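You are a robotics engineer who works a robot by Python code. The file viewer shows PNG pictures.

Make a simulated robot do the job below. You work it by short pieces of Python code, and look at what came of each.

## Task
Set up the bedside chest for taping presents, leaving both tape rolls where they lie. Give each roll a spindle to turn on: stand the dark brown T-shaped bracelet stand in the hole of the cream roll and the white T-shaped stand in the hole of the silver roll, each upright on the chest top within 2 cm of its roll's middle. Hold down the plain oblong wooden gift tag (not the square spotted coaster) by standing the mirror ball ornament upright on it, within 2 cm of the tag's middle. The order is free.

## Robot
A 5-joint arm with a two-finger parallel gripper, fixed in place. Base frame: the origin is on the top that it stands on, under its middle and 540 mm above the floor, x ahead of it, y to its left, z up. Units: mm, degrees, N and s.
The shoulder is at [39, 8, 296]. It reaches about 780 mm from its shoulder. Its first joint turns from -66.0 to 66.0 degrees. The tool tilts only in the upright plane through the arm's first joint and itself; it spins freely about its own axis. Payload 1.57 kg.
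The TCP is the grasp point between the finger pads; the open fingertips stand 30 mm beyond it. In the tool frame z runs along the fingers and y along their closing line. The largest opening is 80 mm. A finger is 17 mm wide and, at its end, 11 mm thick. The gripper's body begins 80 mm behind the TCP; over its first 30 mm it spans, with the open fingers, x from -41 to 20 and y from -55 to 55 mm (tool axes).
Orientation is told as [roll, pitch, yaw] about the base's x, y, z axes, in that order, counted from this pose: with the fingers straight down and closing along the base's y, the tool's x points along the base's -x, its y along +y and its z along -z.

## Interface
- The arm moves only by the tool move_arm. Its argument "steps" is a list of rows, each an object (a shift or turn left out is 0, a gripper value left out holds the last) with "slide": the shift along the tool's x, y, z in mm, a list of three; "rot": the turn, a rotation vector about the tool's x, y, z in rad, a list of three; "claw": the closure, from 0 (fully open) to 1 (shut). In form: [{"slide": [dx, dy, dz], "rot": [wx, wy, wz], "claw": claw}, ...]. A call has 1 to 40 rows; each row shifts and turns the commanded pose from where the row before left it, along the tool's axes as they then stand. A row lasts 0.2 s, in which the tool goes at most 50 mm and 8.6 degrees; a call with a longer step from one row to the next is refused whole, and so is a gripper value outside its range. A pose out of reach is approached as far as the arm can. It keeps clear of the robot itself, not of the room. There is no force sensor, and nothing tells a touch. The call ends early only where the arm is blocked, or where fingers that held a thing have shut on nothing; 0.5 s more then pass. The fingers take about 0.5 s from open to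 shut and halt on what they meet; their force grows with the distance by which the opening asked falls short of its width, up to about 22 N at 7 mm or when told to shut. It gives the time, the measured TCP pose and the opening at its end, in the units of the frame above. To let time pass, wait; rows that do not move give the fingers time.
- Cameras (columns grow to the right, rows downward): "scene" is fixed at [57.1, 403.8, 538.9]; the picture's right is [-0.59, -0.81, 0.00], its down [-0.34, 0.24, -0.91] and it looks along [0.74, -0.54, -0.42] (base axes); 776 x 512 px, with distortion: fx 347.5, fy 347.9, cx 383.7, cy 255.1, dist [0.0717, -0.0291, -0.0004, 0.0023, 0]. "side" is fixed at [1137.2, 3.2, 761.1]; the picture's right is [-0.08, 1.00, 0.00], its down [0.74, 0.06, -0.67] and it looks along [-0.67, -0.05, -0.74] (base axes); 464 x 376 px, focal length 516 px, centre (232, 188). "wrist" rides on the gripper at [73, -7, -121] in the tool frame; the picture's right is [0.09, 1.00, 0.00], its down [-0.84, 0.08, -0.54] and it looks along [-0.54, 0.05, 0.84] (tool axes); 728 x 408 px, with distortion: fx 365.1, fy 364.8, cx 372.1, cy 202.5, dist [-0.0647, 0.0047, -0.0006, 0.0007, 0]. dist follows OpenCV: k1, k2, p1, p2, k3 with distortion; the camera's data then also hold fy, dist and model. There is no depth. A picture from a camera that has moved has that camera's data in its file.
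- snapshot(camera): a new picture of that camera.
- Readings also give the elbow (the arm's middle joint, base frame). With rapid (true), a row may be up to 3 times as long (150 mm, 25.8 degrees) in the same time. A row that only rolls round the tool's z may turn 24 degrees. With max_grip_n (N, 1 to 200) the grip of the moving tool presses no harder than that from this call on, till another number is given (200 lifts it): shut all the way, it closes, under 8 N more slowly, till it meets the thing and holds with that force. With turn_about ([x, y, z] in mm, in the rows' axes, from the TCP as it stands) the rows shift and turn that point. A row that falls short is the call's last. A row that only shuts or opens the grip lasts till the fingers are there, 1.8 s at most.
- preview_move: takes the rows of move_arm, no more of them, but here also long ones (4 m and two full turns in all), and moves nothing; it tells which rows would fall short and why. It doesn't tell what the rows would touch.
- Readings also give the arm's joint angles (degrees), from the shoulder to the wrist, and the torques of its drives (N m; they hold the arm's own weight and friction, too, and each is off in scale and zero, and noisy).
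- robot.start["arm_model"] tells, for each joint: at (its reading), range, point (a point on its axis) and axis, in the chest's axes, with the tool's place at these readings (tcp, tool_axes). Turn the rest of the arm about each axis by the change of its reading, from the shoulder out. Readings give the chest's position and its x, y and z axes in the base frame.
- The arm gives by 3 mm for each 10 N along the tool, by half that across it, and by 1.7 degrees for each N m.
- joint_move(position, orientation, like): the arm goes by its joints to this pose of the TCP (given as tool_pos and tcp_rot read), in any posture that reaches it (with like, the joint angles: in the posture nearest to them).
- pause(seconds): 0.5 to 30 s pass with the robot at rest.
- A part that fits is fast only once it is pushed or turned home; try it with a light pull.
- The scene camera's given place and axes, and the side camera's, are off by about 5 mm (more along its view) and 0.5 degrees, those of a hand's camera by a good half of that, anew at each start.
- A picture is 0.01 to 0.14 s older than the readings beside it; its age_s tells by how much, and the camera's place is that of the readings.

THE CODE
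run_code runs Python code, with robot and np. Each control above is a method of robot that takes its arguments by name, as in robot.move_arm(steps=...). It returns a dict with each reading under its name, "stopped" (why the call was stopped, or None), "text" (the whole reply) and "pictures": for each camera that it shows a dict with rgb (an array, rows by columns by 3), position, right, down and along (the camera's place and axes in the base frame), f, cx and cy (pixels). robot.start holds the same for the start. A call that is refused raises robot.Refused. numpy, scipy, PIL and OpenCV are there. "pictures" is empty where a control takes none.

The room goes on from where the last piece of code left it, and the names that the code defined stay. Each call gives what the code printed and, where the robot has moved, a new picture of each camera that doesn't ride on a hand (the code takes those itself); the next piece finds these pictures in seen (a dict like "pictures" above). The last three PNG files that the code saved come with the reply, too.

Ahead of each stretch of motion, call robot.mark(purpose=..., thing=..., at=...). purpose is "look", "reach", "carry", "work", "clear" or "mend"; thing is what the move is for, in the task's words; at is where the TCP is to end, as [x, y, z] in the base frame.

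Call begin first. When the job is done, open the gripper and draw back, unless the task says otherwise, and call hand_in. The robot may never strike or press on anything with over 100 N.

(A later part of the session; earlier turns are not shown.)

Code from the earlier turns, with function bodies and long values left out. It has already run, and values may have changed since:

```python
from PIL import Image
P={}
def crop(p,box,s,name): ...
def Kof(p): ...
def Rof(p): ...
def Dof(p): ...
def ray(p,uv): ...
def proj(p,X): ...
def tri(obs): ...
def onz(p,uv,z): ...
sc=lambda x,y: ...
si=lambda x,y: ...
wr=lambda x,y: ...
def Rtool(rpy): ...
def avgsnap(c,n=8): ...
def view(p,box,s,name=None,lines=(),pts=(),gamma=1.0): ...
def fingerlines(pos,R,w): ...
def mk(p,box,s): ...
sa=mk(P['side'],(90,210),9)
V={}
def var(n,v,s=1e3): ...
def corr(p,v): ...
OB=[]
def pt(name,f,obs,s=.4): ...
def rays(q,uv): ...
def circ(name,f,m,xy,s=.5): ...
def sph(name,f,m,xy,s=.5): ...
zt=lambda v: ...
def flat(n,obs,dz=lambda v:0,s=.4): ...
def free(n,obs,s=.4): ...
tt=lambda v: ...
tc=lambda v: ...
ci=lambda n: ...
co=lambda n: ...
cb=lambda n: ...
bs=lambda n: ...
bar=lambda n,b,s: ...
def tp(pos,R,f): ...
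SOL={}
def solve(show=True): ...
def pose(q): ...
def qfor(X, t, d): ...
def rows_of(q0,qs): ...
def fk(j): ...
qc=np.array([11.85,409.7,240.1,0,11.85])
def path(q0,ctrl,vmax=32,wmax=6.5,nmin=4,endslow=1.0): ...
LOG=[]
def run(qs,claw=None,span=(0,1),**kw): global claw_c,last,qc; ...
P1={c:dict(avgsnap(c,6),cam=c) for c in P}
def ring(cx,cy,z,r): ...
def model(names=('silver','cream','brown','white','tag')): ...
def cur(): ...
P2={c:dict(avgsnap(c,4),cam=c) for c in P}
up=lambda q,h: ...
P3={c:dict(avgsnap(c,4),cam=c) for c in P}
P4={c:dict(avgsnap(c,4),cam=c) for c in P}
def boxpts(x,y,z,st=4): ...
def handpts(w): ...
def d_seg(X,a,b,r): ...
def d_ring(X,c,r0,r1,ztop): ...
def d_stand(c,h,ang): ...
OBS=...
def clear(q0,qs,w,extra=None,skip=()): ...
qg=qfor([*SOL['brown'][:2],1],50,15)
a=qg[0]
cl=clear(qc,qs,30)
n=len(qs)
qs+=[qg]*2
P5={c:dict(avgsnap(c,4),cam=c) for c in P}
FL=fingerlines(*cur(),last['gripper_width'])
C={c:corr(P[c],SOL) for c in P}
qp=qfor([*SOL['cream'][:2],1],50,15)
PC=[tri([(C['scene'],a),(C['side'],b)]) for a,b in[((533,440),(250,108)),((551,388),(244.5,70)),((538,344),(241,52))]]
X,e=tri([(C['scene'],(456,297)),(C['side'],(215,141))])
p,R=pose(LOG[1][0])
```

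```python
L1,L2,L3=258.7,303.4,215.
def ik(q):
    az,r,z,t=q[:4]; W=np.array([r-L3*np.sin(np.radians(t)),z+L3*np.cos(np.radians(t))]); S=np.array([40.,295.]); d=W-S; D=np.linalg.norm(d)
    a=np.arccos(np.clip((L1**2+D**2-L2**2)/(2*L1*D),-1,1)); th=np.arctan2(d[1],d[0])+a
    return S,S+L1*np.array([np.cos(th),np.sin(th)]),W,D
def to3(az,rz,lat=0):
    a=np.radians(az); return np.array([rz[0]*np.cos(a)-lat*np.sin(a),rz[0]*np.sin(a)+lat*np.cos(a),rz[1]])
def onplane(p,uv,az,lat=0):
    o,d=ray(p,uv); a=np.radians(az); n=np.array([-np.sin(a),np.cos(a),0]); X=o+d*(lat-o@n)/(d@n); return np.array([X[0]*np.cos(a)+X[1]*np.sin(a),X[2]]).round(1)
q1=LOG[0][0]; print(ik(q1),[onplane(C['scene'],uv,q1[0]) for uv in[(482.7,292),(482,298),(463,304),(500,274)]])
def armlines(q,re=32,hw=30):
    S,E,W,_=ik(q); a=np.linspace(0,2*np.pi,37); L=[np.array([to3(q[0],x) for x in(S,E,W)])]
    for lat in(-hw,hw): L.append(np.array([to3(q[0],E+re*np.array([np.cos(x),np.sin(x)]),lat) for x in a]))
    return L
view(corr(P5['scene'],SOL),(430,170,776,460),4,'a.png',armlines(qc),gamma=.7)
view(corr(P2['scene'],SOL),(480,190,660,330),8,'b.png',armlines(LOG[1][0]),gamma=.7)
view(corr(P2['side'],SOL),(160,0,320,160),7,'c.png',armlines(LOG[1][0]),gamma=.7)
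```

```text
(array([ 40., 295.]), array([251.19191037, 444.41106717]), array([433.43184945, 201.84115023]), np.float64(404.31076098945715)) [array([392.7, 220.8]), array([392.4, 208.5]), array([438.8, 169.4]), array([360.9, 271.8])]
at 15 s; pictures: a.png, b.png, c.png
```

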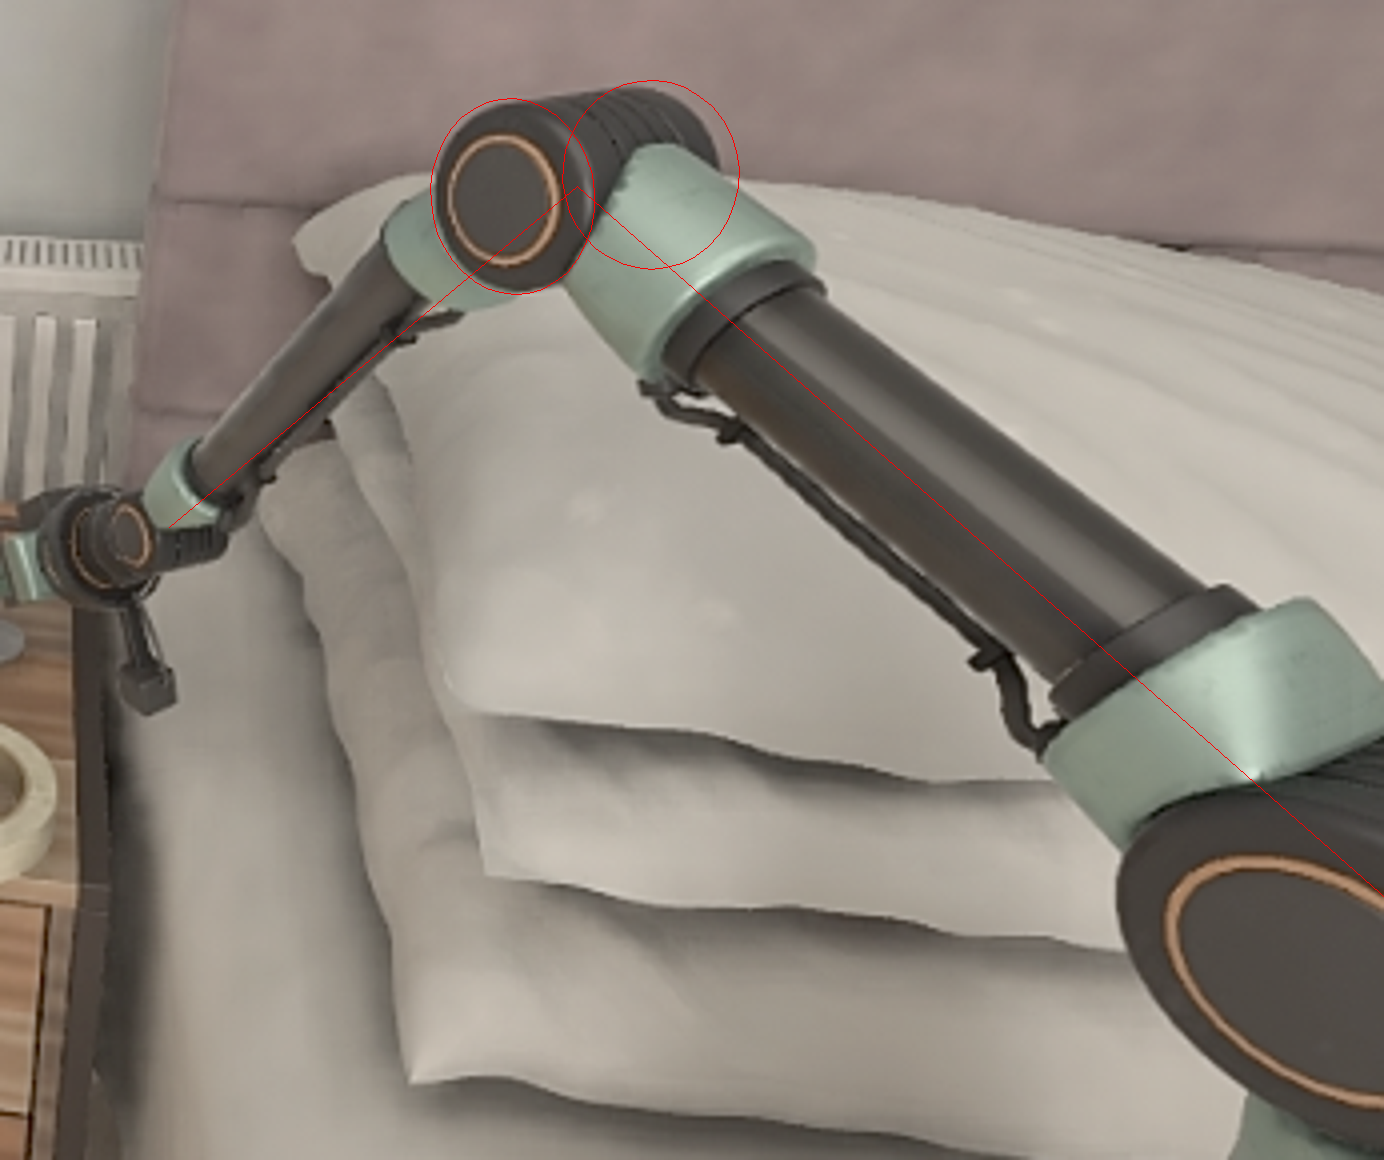

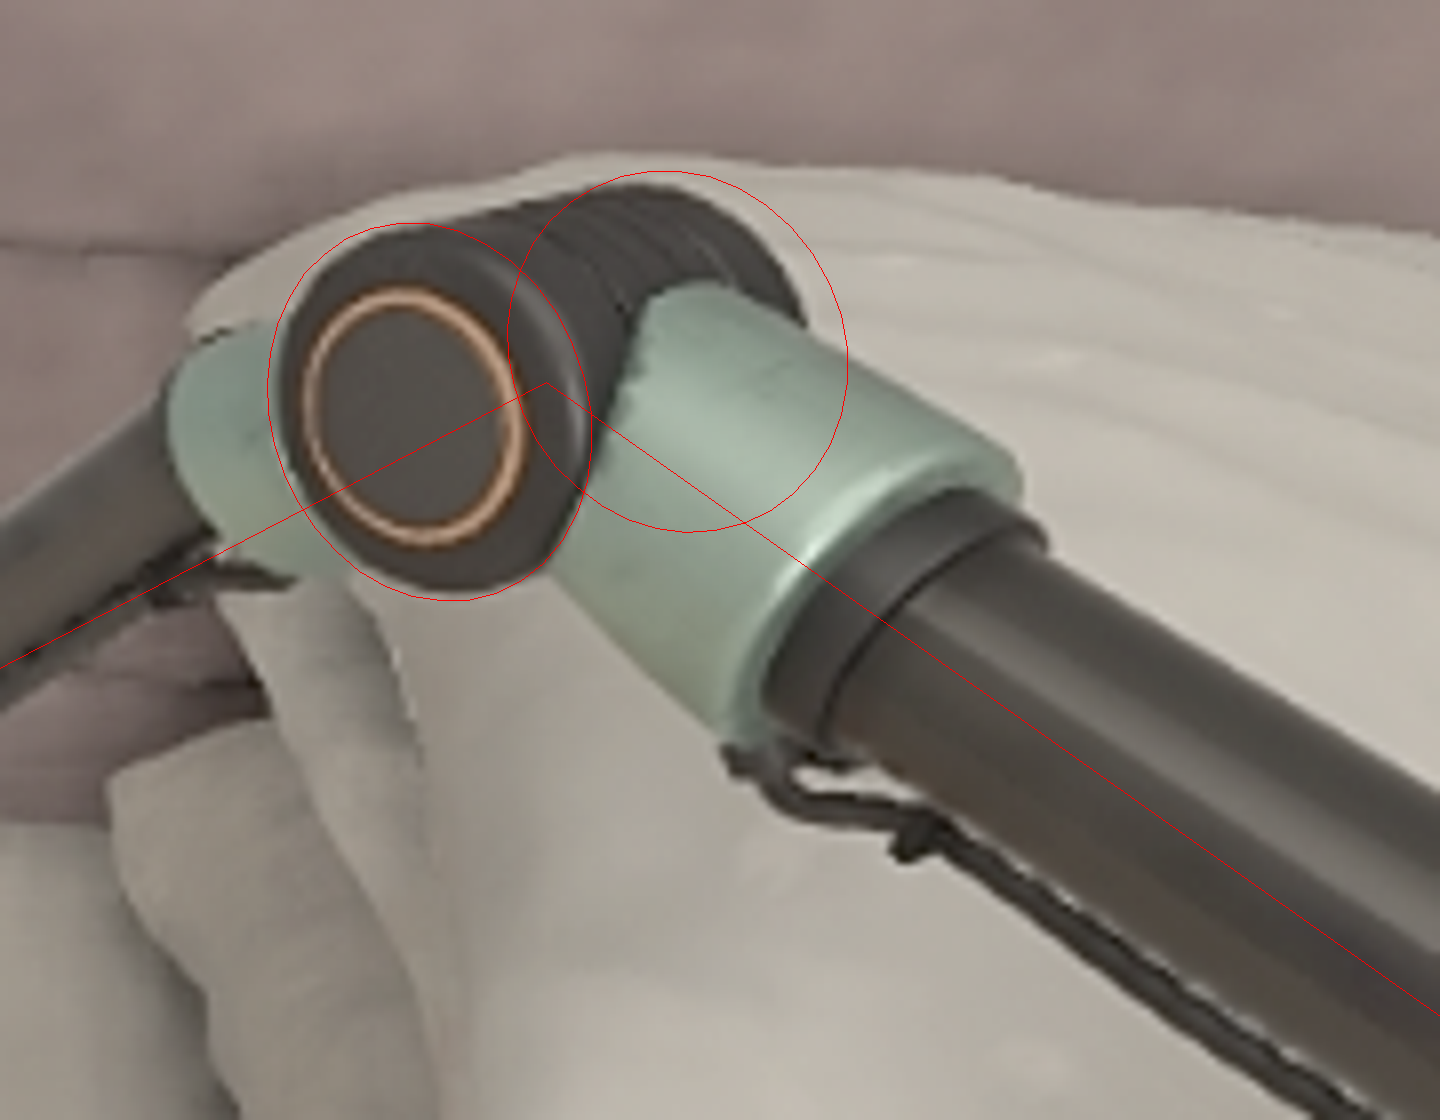

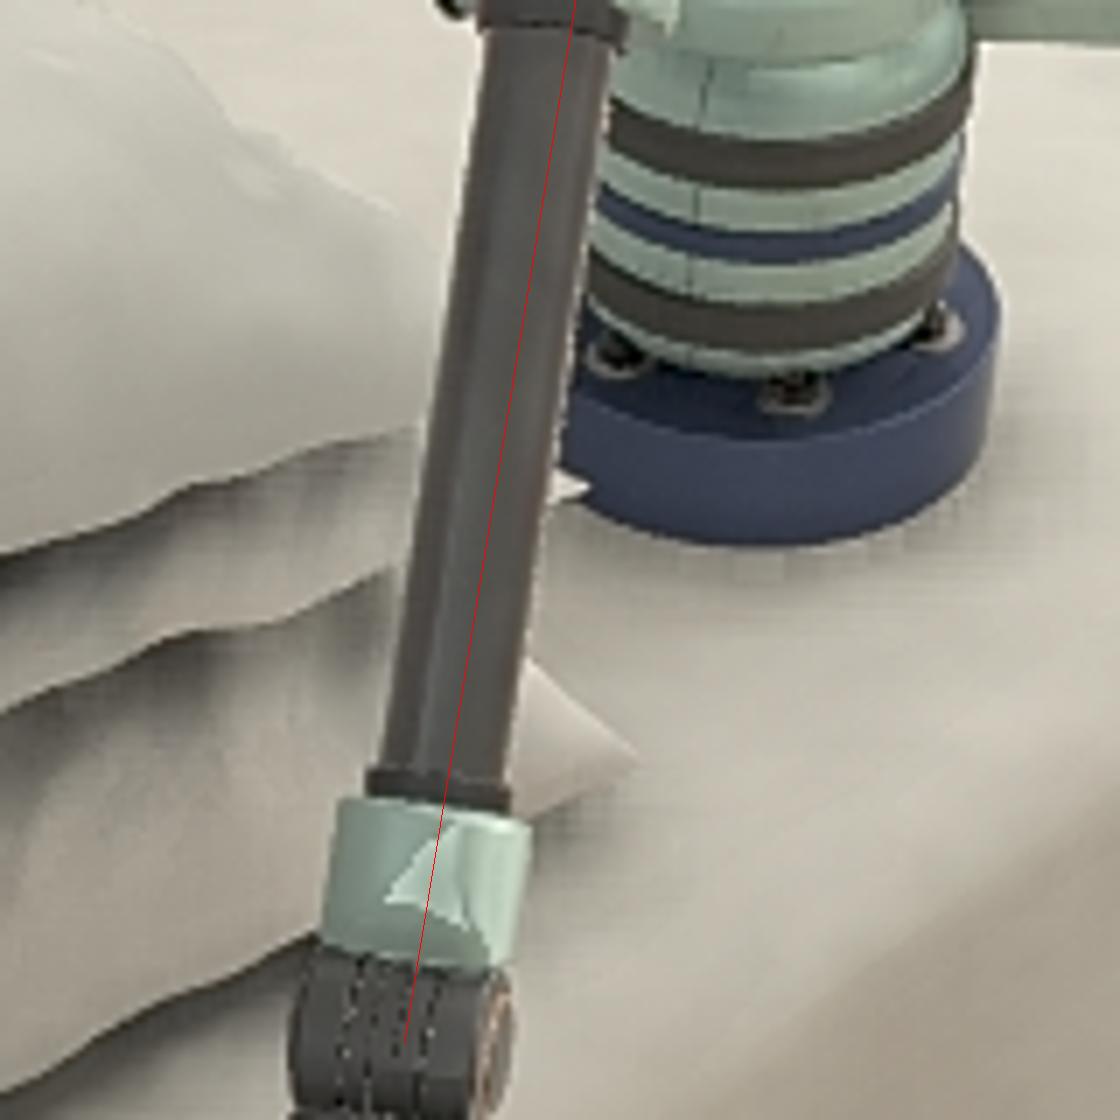

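```python
from scipy.ndimage import gaussian_filter,map_coordinates
print('far corner',tri([(C['scene'],(503,230)),(C['side'],(17,146))]))
def rect(p,z,xr=(100,600),yr=(-500,0),st=.7):
    xs=np.arange(*xr,st); ys=np.arange(yr[1],yr[0],-st); Xg,Yg=np.meshgrid(xs,ys); Z=z(Xg,Yg) if callable(z) else z+0*Xg
    uv=proj(p,np.c_[Xg.ravel(),Yg.ravel(),Z.ravel()]); g=p['rgb'].astype(float).mean(2); h=gaussian_filter(g,.8)/gaussian_filter(g,9)
    return np.clip(128+1500*(map_coordinates(h,[uv[:,1],uv[:,0]],order=1,cval=1).reshape(Xg.shape)-1),0,255).astype(np.uint8)
Image.fromarray(np.hstack([rect(C['scene'],215),rect(C['side'],215)])).save('a.png')
def hp(p,box,s,name):
    g=p['rgb'].astype(float).mean(2); h=np.clip(128+1500*(gaussian_filter(g,.8)/gaussian_filter(g,9)-1),0,255).astype(np.uint8)
    im=Image.fromarray(h).crop(box); im.resize((im.width*s,im.height*s),Image.BICUBIC).save(name)
hp(P['scene'],(490,200,730,400),5,'b.png'); hp(P['side'],(0,0,260,160),5,'c.png')
```

```text
far corner (array([ 582.1, -377.1,  209.5]), [0.7, 0.7])
at 15 s; pictures: a.png, b.png, c.png
```

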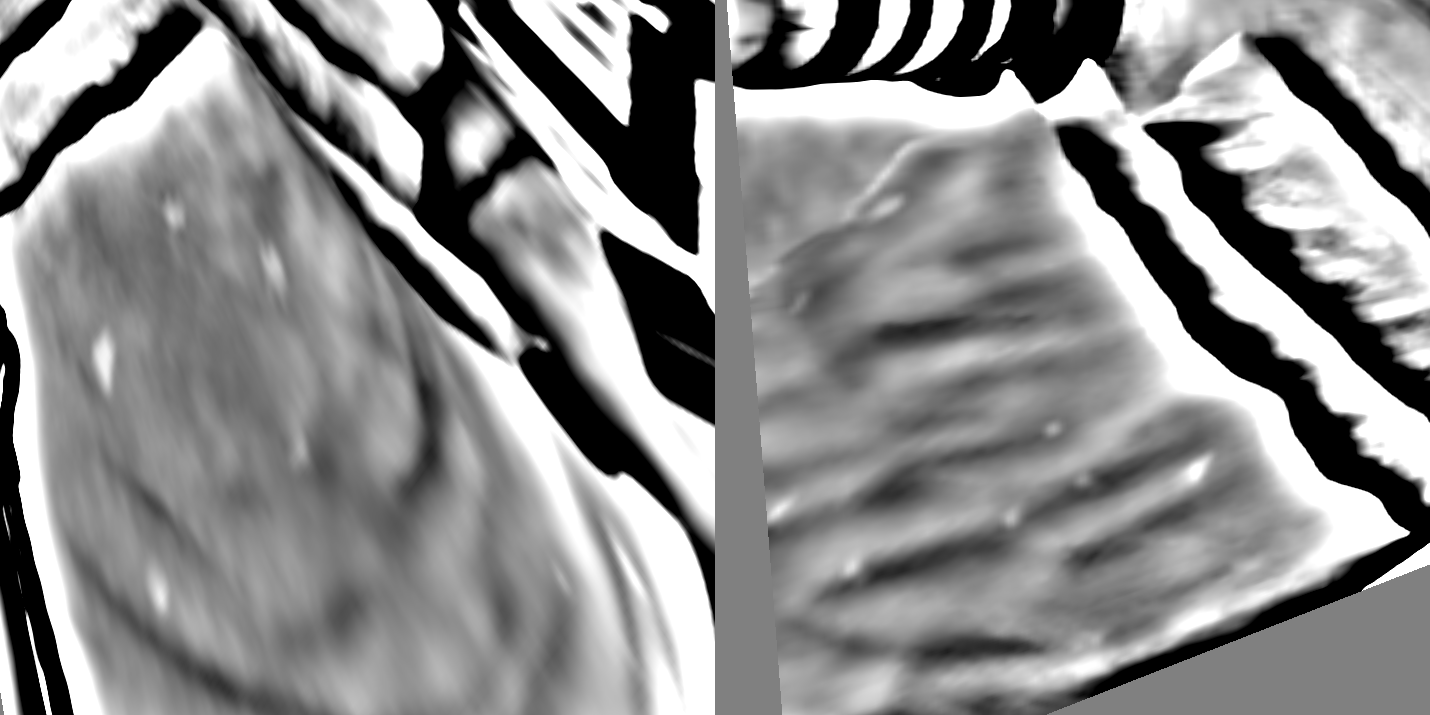

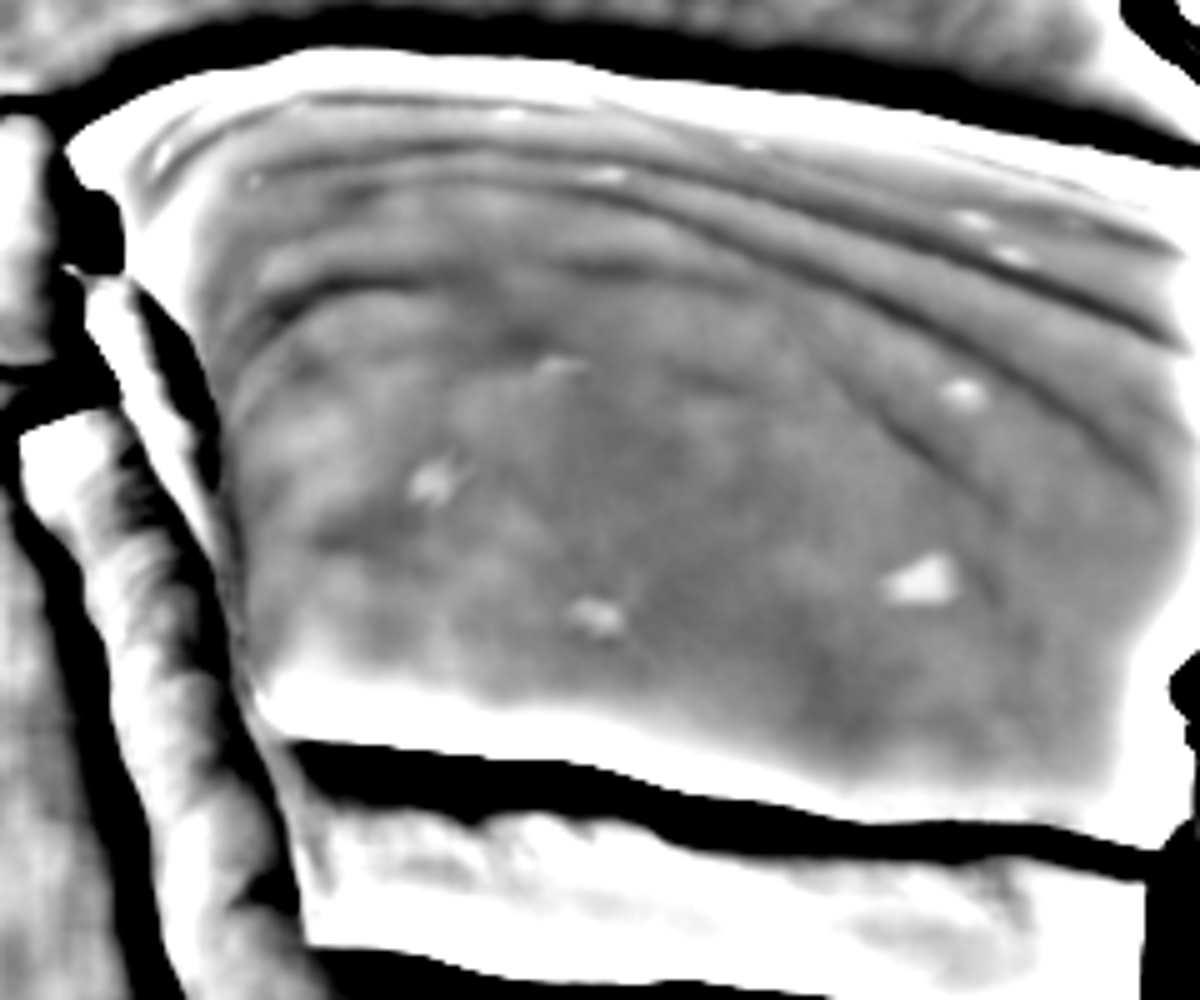

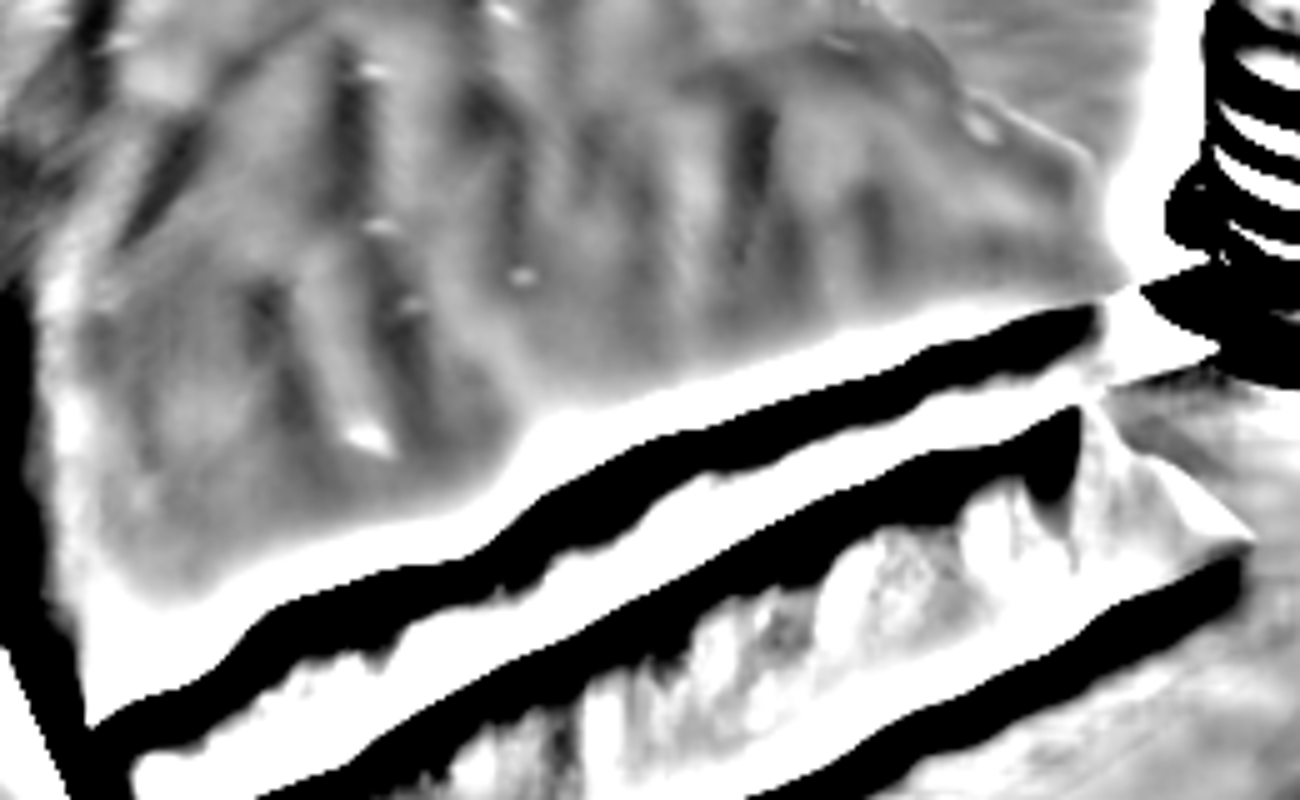

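```python
a_=mk(C['scene'],(490,200),5); b_=mk(C['side'],(0,0),5)
A=[(432,483),(597,616),(925,582),(555,364),(963,392),(605,176),(255,180),(162,157),(510,115),(750,146),(345,287),(270,322),(365,535)]
B=[(982,126),(838,42),(523,276),(412,304),(380,227),(375,71),(503,12),(370,438),(757,150),(742,240),(875,215)]
c0=np.array([270.3,-49.7]); e1=np.array([582.1,-377.1])-c0; e1/=np.linalg.norm(e1); e2=np.array([e1[1],-e1[0]])
for x in A:
    for y in B:
        X,e=tri([a_(*x),b_(*y)])
        if e[0]<3.5 and 170<X[2]<330: print(x,y,X,e,'pillow uv',round((X[:2]-c0)@e1),round((X[:2]-c0)@e2))
for y in[(1205,260),(1090,303),(930,347),(650,440),(470,555),(270,610)]:
    X=onz(*b_(*y),192); print('side seam',X,round((X[:2]-c0)@e1),round((X[:2]-c0)@e2))
for x in[(285,740),(570,765),(860,822),(1140,850)]:
    X=onz(*a_(*x),192); print('front seam',X,round((X[:2]-c0)@e1),round((X[:2]-c0)@e2))
# silhouette rays of the side camera bound the surface from above
for y in[(1130,205),(1088,155),(975,95),(915,35)]:
    print([ (z,round((onz(*b_(*y),z)[:2]-c0)@e1),round((onz(*b_(*y),z)[:2]-c0)@e2)) for z in(190,205,220,235,250)])
```

```text
(432, 483) (982, 126) [ 270.2 -135.6  244.2] [1.1, 1.1] pillow uv 62 59
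(432, 483) (875, 215) [ 288.3 -177.   218.5] [1.8, 1.8] pillow uv 105 75
(597, 616) (982, 126) [ 220.7 -144.3  216.9] [0.7, 0.7] pillow uv 34 101
(555, 364) (838, 42) [ 265.2 -188.3  273.3] [0.9, 0.9] pillow uv 97 99
(555, 364) (412, 304) [ 324.5 -351.2  195.8] [3.2, 3.2] pillow uv 256 169
(963, 392) (375, 71) [ 207.7 -391.8  222.9] [1.0, 1.0] pillow uv 205 281
(963, 392) (503, 12) [ 197.3 -337.7  244.7] [0.7, 0.7] pillow uv 158 251
(605, 176) (375, 71) [ 321.7 -343.1  286.1] [1.0, 1.0] pillow uv 248 165
(605, 176) (503, 12) [ 305.7 -298.1  301.6] [1.2, 1.2] pillow uv 204 146
(255, 180) (523, 276) [ 419.  -268.8  270.5] [0.4, 0.4] pillow uv 261 43
(255, 180) (757, 150) [ 380.2 -195.   298.7] [1.0, 1.0] pillow uv 181 21
(162, 157) (370, 438) [ 484.8 -306.1  252.1] [0.3, 0.3] pillow uv 334 21
(510, 115) (375, 71) [ 354.9 -329.1  305.1] [1.1, 1.1] pillow uv 261 131
(510, 115) (503, 12) [ 337.6 -286.6  318.9] [1.2, 1.2] pillow uv 218 115
(345, 287) (757, 150) [ 340.9 -203.3  270.6] [3.4, 3.4] pillow uv 160 55
(270, 322) (982, 126) [ 328.4 -127.1  279.9] [0.4, 0.4] pillow uv 96 11
(270, 322) (875, 215) [ 349.4 -164.9  258.7] [3.2, 3.2] pillow uv 138 22
side seam [270.6 -51.8 192. ] 2 1
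side seam [303.  -93.4 192. ] 54 6
side seam [ 336.1 -150.1  192. ] 118 22
side seam [ 400.4 -242.1  192. ] 229 38
side seam [ 468.8 -289.7  192. ] 311 22
side seam [ 502.3 -348.9  192. ] 377 38
front seam [256.5 -45.8 192. ] -12 7
front seam [ 203.3 -103.1  192. ] -8 85
front seam [ 146.6 -143.3  192. ] -18 154
front seam [  99.2 -192.   192. ] -15 222
[(190, -2, 53), (205, 13, 34), (220, 28, 15), (235, 43, -4), (250, 58, -23)]
[(190, -12, 93), (205, 3, 72), (220, 19, 52), (235, 34, 32), (250, 49, 12)]
[(190, -4, 160), (205, 11, 138), (220, 26, 116), (235, 41, 94), (250, 56, 73)]
[(190, -14, 217), (205, 2, 194), (220, 17, 170), (235, 32, 147), (250, 48, 123)]
at 15 s; pictures: none, as the robot has not moved
```

```python
from scipy.spatial import cKDTree
def pil(c,z0,H):
    u,v=np.meshgrid(np.r_[np.linspace(0,1,16)**2*15,np.arange(17,452,2.5)],np.r_[np.linspace(0,1,16)**2*15,np.arange(17,200,2.5)]); u=u.ravel();v=v.ravel()
    h=np.clip((1-(1-u/226)**2)*(1-(1-v/330)**2),0,1)**.43; xy=np.array(c)+u[:,None]*e1+v[:,None]*e2
    return np.vstack([np.c_[xy,z0+.045*u+H*h],np.c_[xy,z0+.045*u-40*h]])
PT=cKDTree(np.vstack([pil(c0,189.2,126),pil([237.5,-45.7],127.5,100),pil([237.6,-30.4],26.8,110)]))
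def d_pil(X):
    d=PT.query(X,distance_upper_bound=80)[0]; u=(X[:,:2]-c0)@e1; v=(X[:,:2]-c0)@e2
    h=(np.clip(1-(1-u/226)**2,0,1)*np.clip(1-(1-v/330)**2,0,1))**.43
    return np.where((h>0)&(X[:,2]<189.2+.045*u+126*h)&(X[:,2]>189.2-40*h),-d,np.minimum(d,80))
def tube(a,b,r,off=0):
    d=(b-a)/np.linalg.norm(b-a); n=np.array([-d[1],d[0]]); t=np.linspace(0,1,max(2,int(np.linalg.norm(b-a)/6))); an=np.linspace(0,2*np.pi,20,endpoint=False)
    T,A_=[x.ravel() for x in np.meshgrid(t,an)]; rz=a+T[:,None]*(b-a)+(off+r*np.cos(A_))[:,None]*n
    return np.c_[rz,r*np.sin(A_)]
def disc(c,r,hw):
    l,an=[x.ravel() for x in np.meshgrid(np.linspace(-hw,hw,9),np.linspace(0,2*np.pi,36))]; return np.c_[c[0]+r*np.cos(an),c[1]+r*np.sin(an),l]
def armpts(q):
    S,E,W,D=ik(q); u=(E-S)/L1; f=(W-E)/np.linalg.norm(W-E); tl=np.array([-np.sin(np.radians(q[3])),np.cos(np.radians(q[3]))])
    A_=np.vstack([disc(E,30,30),tube(S,E,22),tube(E-65*u,E,29),tube(E,E+65*f,26,4),tube(E+60*f,W,17,0),tube(W-60*f,W,23),disc(W,22,26),tube(W,W+50*tl,14,10)])
    a=np.radians(q[0]); return np.c_[A_[:,0]*np.cos(a)-A_[:,2]*np.sin(a),A_[:,0]*np.sin(a)+A_[:,2]*np.cos(a),A_[:,1]]
OBS['pillow']=d_pil
def armclear(qs): return [round(float(d_pil(armpts(q)).min())) for q in qs]
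p_,R_=pose(qc); held=(np.vstack([ring(*SOL['brown'][:2],-49,26),ring(*SOL['brown'][:2],-49,13)])-p_)@R_
qs=path(qc,[qc+[1.2,-4,58,0,0],up(qp,62),up(qp,30),up(qp,-.3)],vmax=28,endslow=1.8)
print(np.array(qs).round(1)); cl=clear(qc,qs,10,held,skip=('brown','top')); print(cl,armclear(qs))
assert min(v[0] for v in cl.values())>9 and min(armclear(qs))>15
robot.mark(purpose='carry',thing='dark brown T-shaped bracelet stand',at=pose(qp)[0].round(1).tolist())
run(qs)
P6={c:dict(avgsnap(c,4),cam=c) for c in P}
s=SOL['cream'];Lm=[ring(s[0],s[1],zt(SOL)+6.2,25.2),np.array([[s[0],s[1],zt(SOL)+6],[s[0],s[1],51]])]+model(('cream',))
view(corr(P6['wrist'],SOL),(0,0,728,408),2,'a.png',Lm,gamma=.7)
view(corr(P6['side'],SOL),(160,20,340,270),5,'b.png',Lm,gamma=.7)
```

```text
[[-13.9 628.4  15.5  50.    0. ]
 [-13.5 625.6  29.6  50.    0. ]
 [-12.5 615.7  49.4  50.    0. ]
 [-11.1 600.   62.4  50.    0. ]
 [ -9.6 581.3  68.9  50.    0. ]
 [ -8.1 561.3  70.7  50.    0. ]
 [ -6.6 541.   70.6  50.    0. ]
 [ -5.  520.4  68.2  50.    0. ]
 [ -3.9 505.   55.   50.    0. ]
 [ -3.9 505.   35.5  50.    0. ]
 [ -3.9 505.   21.5  50.    0. ]
 [ -3.9 505.   13.1  50.    0. ]
 [ -3.9 505.   10.3  50.    0. ]]
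{'silver': (94.6, 6.5), 'cream': (11.8, 10), 'white': (124.8, 7), 'ball': (95.0, 0.25), 'pillow': (17.4, 9)} [43, 48, 52, 55, 54, 51, 47, 41, 34, 27, 28, 31, 32]
13 rows; time_s: 18.1
tool_pos: [503.2, -33.7, 11.5]
tcp_rot: [0.0, -50.3, -3.9]
gripper_width: 9.0
joint angles: [3.9, 50.9, 0.0, 117.4, 0.0, -38.5, 0.0]
joint torques: [0.4, -6.84, 0.34, -2.37, -0.03, -0.73, 0.03]
elbow: [255.9, -16.2, 440.3]
joints allow a turn about the tool's z of: [170.0, -170.0]
chest position: [-0.2, 0.2, 295.0]
chest axes: [[1.0, 0.0, 0.0], [0.0, 1.0, 0.0], [0.0, 0.0, 1.0]]
stopped None aim [503.9 -34.   10.3] fk [503.6 -34.3   9.9] rot err [ 0.03 -0.3   0.03]
at 18 s; pictures: scene, side, a.png, b.png
```

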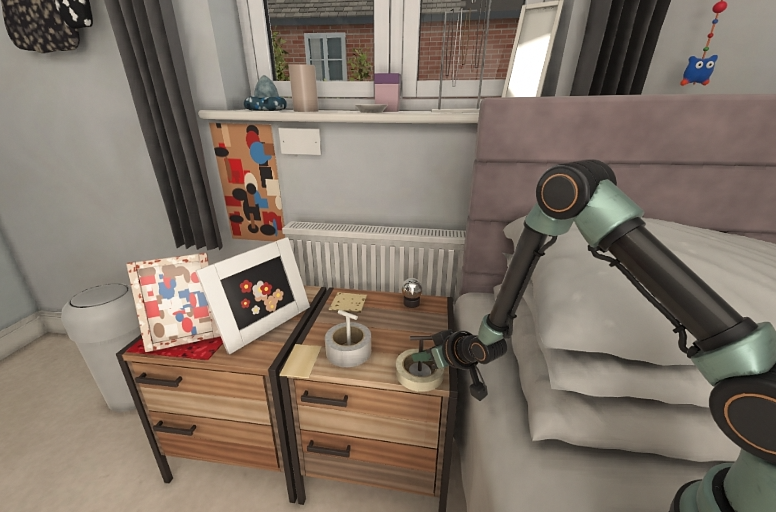

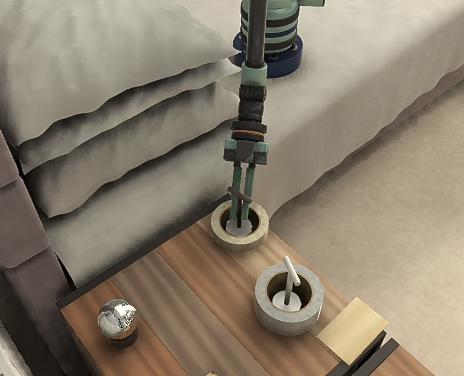

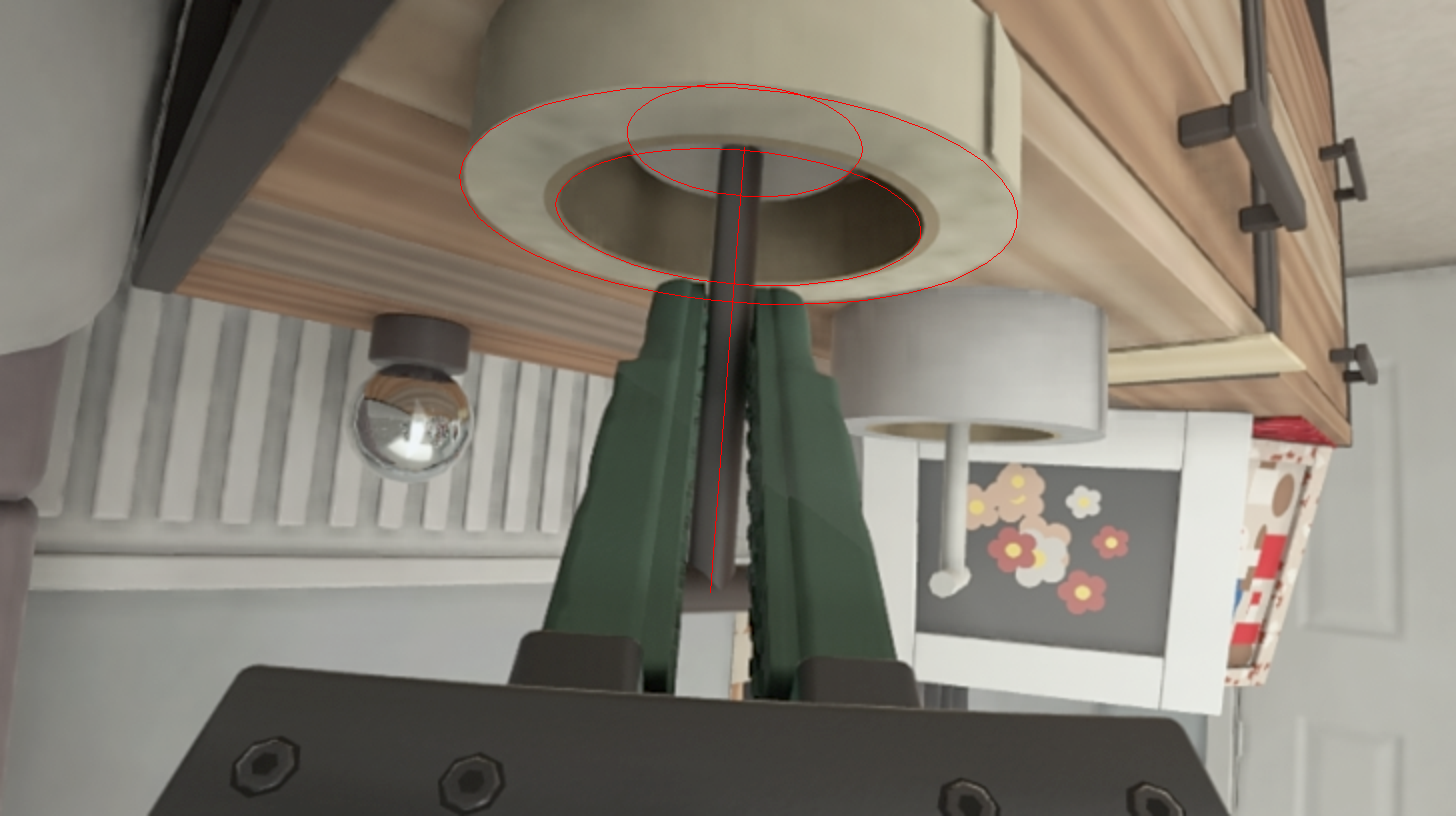

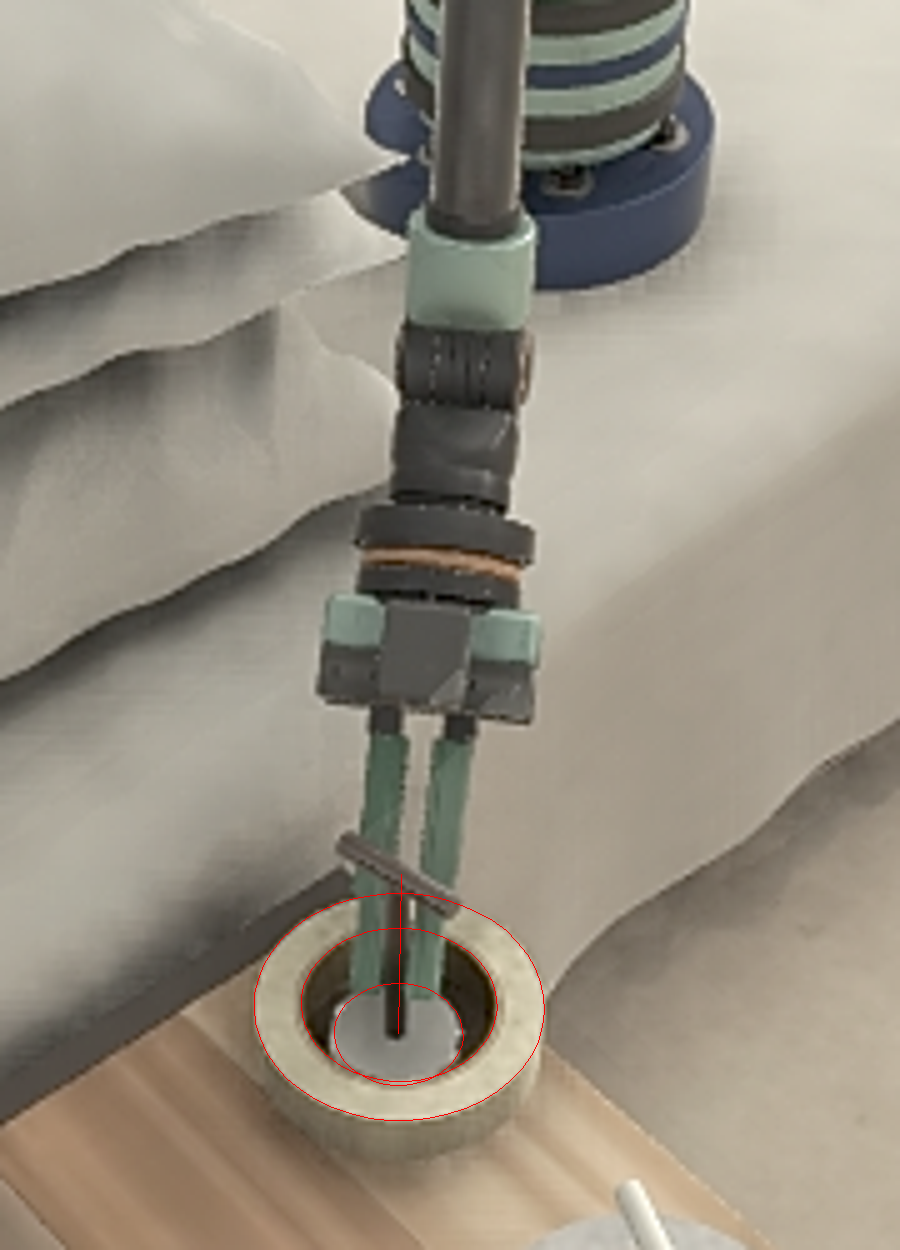

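```python
def setpv(Pn,i,name):
    q,r=LOG[i]; pa,Ra=pose(q); pf,Rf=fk(r['joint angles']); pr=np.array(r['tool_pos'])
    best=.45*pa+.35*pf+.2*pr
    var(name,np.r_[best-pr,0,0,0],[.5,.5,.5,.08,.08,.08]); Pn['wrist']['pv']=name; SOL[name]=V[name][0].copy()
for Pn,i,n in[(P1,0,'pv1'),(P2,1,'pv2'),(P3,2,'pv3'),(P4,4,'pv4'),(P5,5,'pv5'),(P6,6,'pv6')]: setpv(Pn,i,n)
def sil(p,b):
    w=np.array(b[:3])-p['position']; D=np.linalg.norm(w); w/=D; a=np.cross(w,[0,0,1]); a/=np.linalg.norm(a); c=np.cross(w,a); t=np.linspace(0,2*np.pi,49); r=b[3]*D/np.sqrt(D*D-b[3]**2)
    return np.array(b[:3])+r*(np.cos(t)[:,None]*a+np.sin(t)[:,None]*c)
view(P2['wrist'],(130,80,280,250),6,'a.png',gamma=.8)
view(P6['wrist'],(160,145,260,255),9,'b.png',gamma=.8)
im=Image.new('RGB',(1500,900)); im.paste(view(P4['wrist'],(0,30,70,180),6,gamma=.8),(0,0)); im.paste(view(P6['scene'],(392,270,432,315),20,gamma=.8),(600,0)); im.save('c.png')
```

```text
at 18 s; pictures: a.png, b.png, c.png
```

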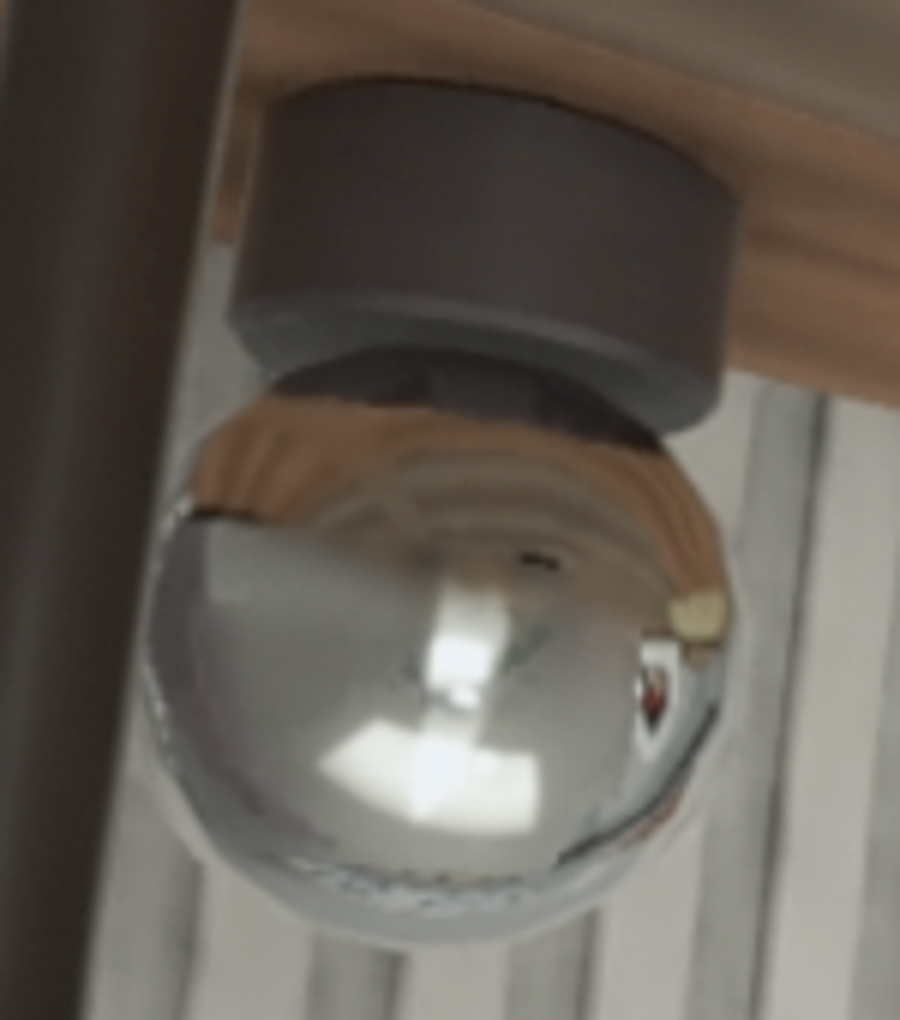

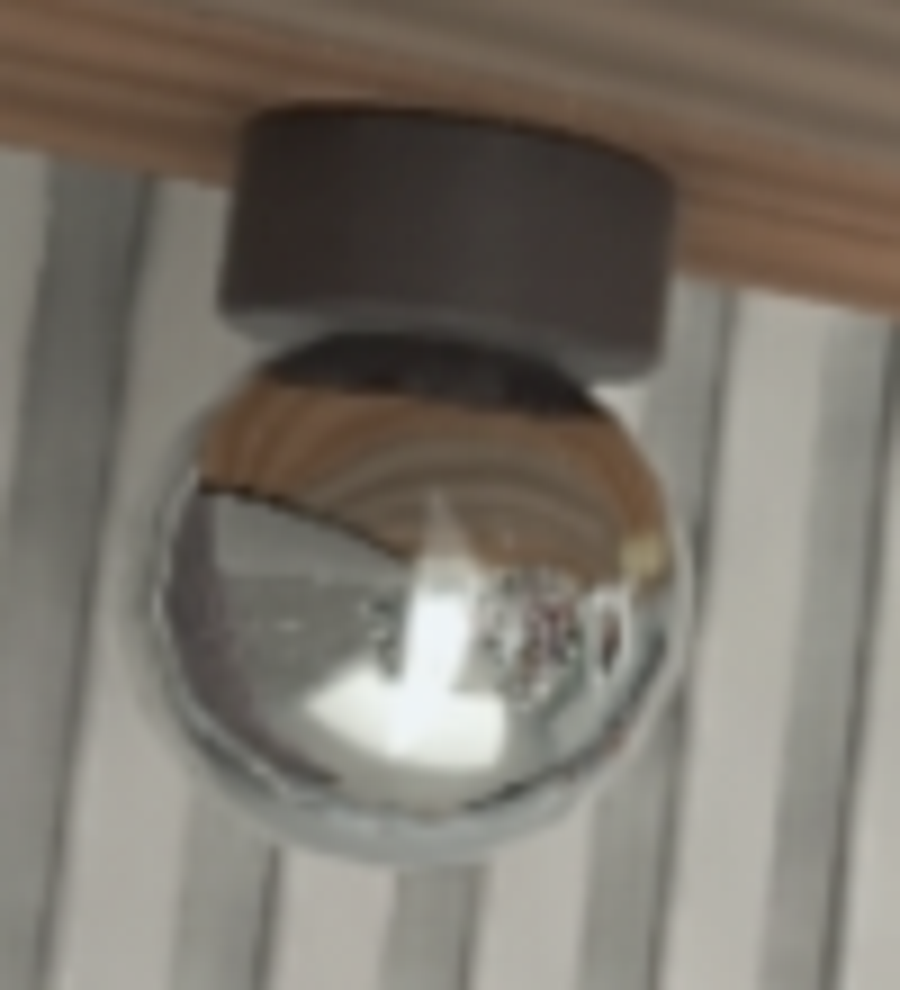

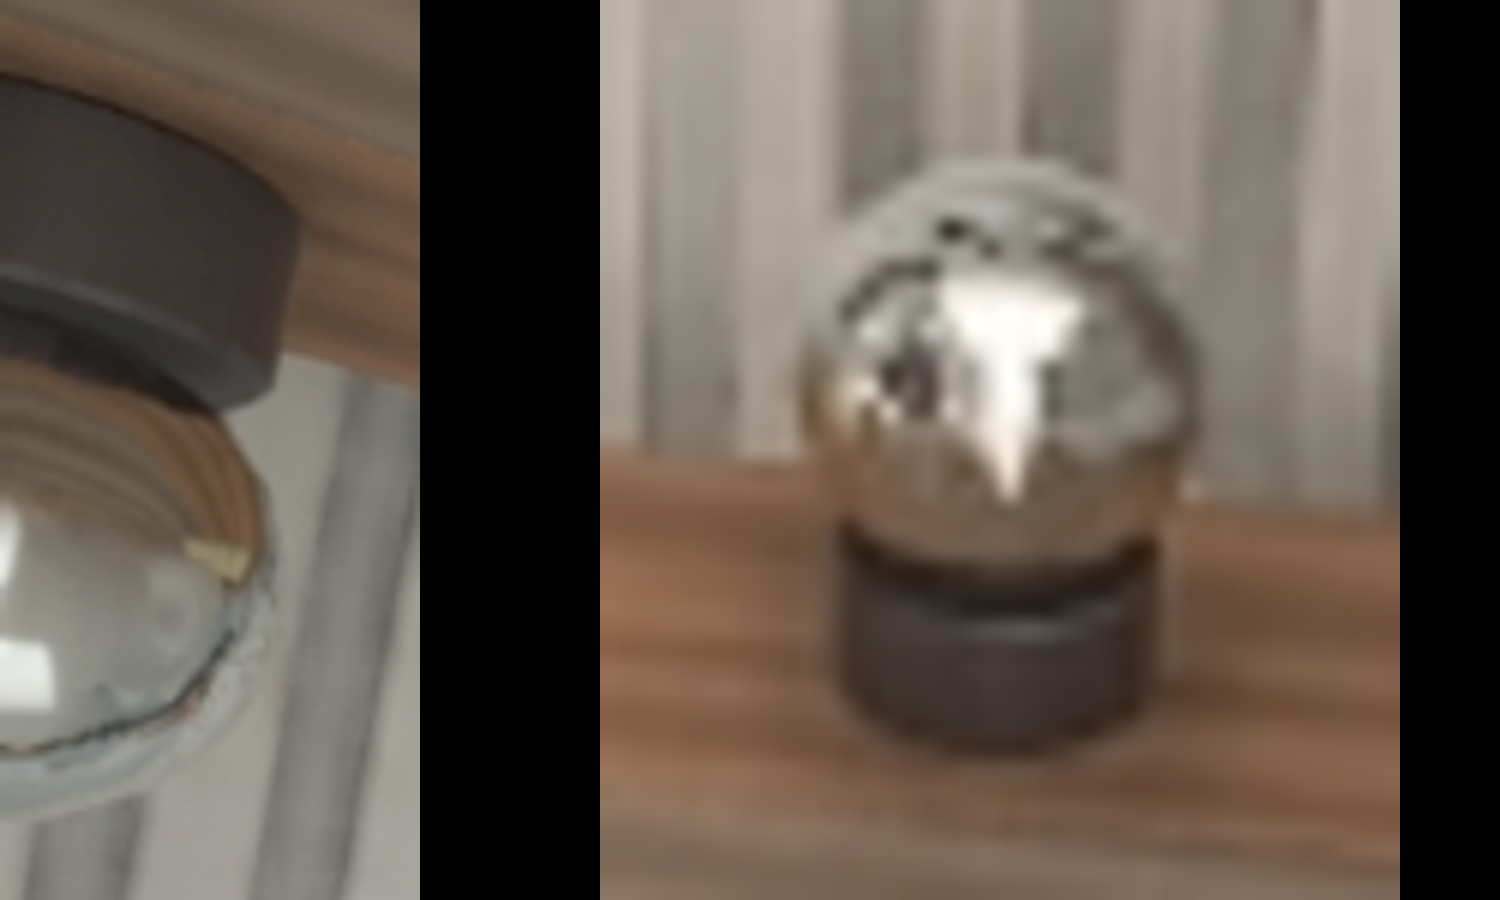

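```python
OB[:]=[o for o in OB if not(o[0]=='ball' and o[1]['cam']=='scene')]
m2=mk(P2['wrist'],(130,80),6); m6=mk(P6['wrist'],(160,145),9); m4=mk(P4['wrist'],(0,30),6); ms=mk(P6['scene'],(392-30,270),20)
B_=lambda v:v['ball']
sph('b2',B_,m2,[(430,345),(272,388),(665,445),(735,610),(420,950),(200,852),(700,785)],.7)
sph('b6',B_,m6,[(400,331),(265,365),(590,398),(695,585),(410,868),(135,600),(600,790)],.7)
sph('b4',B_,m4,[(220,413),(277,560),(130,783),(5,819)],.9)
sph('bs',B_,ms,[(1000,157),(798,380),(1203,390),(1000,612)],.6)
var('foot',[26,22])
fb=lambda v:[v['ball'][0],v['ball'][1],zt(v),v['foot'][0]-.7]
circ('f2',fb,m2,[(410,76),(560,101),(680,155),(300,90)]); circ('f6',fb,m6,[(360,103),(520,120),(620,147)]); circ('f4',fb,m4,[(10,73),(150,120),(250,172)]); circ('fs',fb,ms,[(1000,759)]); circ('fd',fb,sa,[(290,1243),(400,1190)],.7)
def cyl(name,f,m,xy,s=.4):
    p=m(0,0)[0]; uv=np.array([m(*a)[1] for a in xy])
    def g(q,v):
        cx,cy,r=f(v); d=rays(q,uv); h=np.linalg.norm(d[:,:2],axis=1); w=np.array([cx,cy])-q['position'][:2]
        return (abs(d[:,0]*w[1]-d[:,1]*w[0])/h-r)/(np.linalg.norm(w)/h)*q['f']/s
    OB.append((name,p,g))
fc=lambda v:[v['ball'][0],v['ball'][1],v['foot'][0]]
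cyl('c2',fc,m2,[(246,220),(730,310)]); cyl('c6',fc,m6,[(228,220),(668,290)]); cyl('c4',fc,m4,[(287,310)]); cyl('cs',fc,ms,[(836,620),(1161,620)])
w2=mk(P2['wrist'],(0,0),2);w3=mk(P3['wrist'],(0,0),2);w4_=mk(P4['wrist'],(0,0),2);w5=mk(P5['wrist'],(0,0),2);w6_=mk(P6['wrist'],(0,0),2)
F=lambda n,dz=(lambda v:0):(lambda v:[*v[n],zt(v)+dz(v)])
pt('k3',F('k3'),[w2(30,166),w5(351,263),w6_(174,293)],.6); pt('k1',F('k1'),[w5(303,252),w6_(131,285)],.6)
pt('co1',F('co1',tc),[w2(885,285),w3(412,98),w4_(458,206),w5(1039,336)],.8); pt('co2',F('co2',tc),[w2(1021,340),w3(602,193)],.7); pt('co3',F('co3',tc),[w3(302,161),w4_(356,243),w5(878,365)],.7)
pt('tagA',F('tagA',tt),[w3(1312,67),w4_(1186,204),w6_(1306,370)],.6); pt('tagD',F('tagD',tt),[w3(971,149)],.6)
circ('so4',co('silver'),w4_,[(541,204),(935,234),(700,145),(780,292)],.6); circ('co6',co('cream'),w6_,[(460,176),(1017,214),(680,87)],.7); circ('ci6',ci('cream'),w6_,[(558,202),(924,229)],.7)
solve(['zt','silver','cream','ball','foot','c_wrist','c_side','c_scene','tip','ttag','tagA','tagB','tagC','tagD'])
b=SOL['ball']; br=np.hypot(*b[:2]); baz=np.degrees(np.arctan2(b[1],b[0])); print(br,baz)
def qelbow(ze,br=None,bz=None):
    br=br or np.hypot(*SOL['ball'][:2]); bz=SOL['ball'][2] if bz is None else bz
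    E=np.array([40+np.sqrt(L1**2-(295-ze)**2),ze]); d=np.array([br,bz])-E; D=np.linalg.norm(d); T=E+d/D*(L2+L3)
    return np.array([baz,T[0],T[1],np.degrees(np.arctan2(d[0],-d[1])),0]),D-L2-L3
for ze in(230,240,250,255,260,265,270,280,300,330):
    q,d=qelbow(ze); print(ze,q.round(1),round(d,1),armclear([q]))
```

```text
cost 68.12263524364847 283
c_scene [-1.11 -0.27 -1.63  0.02 -0.2   0.13] +- [1.5 1.6 1.9 0.1 0.1 0.1]
c_side [-1.55  4.57  3.13  0.17  0.17  0.08] +- [2.3 2.5 1.8 0.2 0.1 0.1]
c_wrist [ 1.9  -0.03  3.45 -0.08 -0.24  0.13] +- [0.4 0.7 0.6 0.1 0.1 0.1]
zt [-48.99] +- [0.9]
ttag [2.57] +- [0.5]
tip [29.09] +- [0.7]
tagA [698.53 232.56] +- [0.9 0.7]
tagB [651.16 180.84] +- [0.9 0.7]
tagC [733.41 108.27] +- [1.  0.8]
tagD [780.05 159.15] +- [1.1 0.7]
silver [677.4   59.85  -1.28  37.83  57.68] +- [0.7 0.5 0.8 0.2 0.2]
cream [515.39 -34.87 -23.81  37.85  55.85] +- [0.6 0.4 0.9 0.2 0.3]
ball [ 753.61 -213.57    5.39   31.83] +- [1.  0.8 0.9 0.2]
foot [25.17 22.  ] +- [   0.2 1000. ]
  big ball1 wrist [-2.2  0.5  0.6]
  big b2 wrist [ 1.1 -0.4  1.1 -1.7  1.4  0.1 -2.2]
  big b6 wrist [ 0.  -0.  -0.3  1.1  0.9 -2.1  0.4]
  big bs scene [ 0.3 -0.  -0.9  2.7]
783.2938966409033 -15.82273357049269
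230 [-15.8 762.1  15.   65.5   0. ] 23.3 [-25]
240 [-15.8 760.4  16.3  64.4   0. ] 25.3 [-20]
250 [-15.8 758.3  17.9  63.4   0. ] 28.0 [-12]
255 [-15.8 757.1  18.8  62.9   0. ] 29.5 [-8]
260 [-15.8 755.7  19.8  62.4   0. ] 31.1 [-4]
265 [-15.8 754.3  20.9  61.9   0. ] 32.9 [1]
270 [-15.8 752.7  22.   61.4   0. ] 34.8 [5]
280 [-15.8 749.4  24.6  60.5   0. ] 39.0 [14]
300 [-15.8 741.6  30.7  58.7   0. ] 48.8 [28]
330 [-15.8 727.7  42.5  56.3   0. ] 66.8 [44]
at 18 s; pictures: none, as the robot has not moved
```

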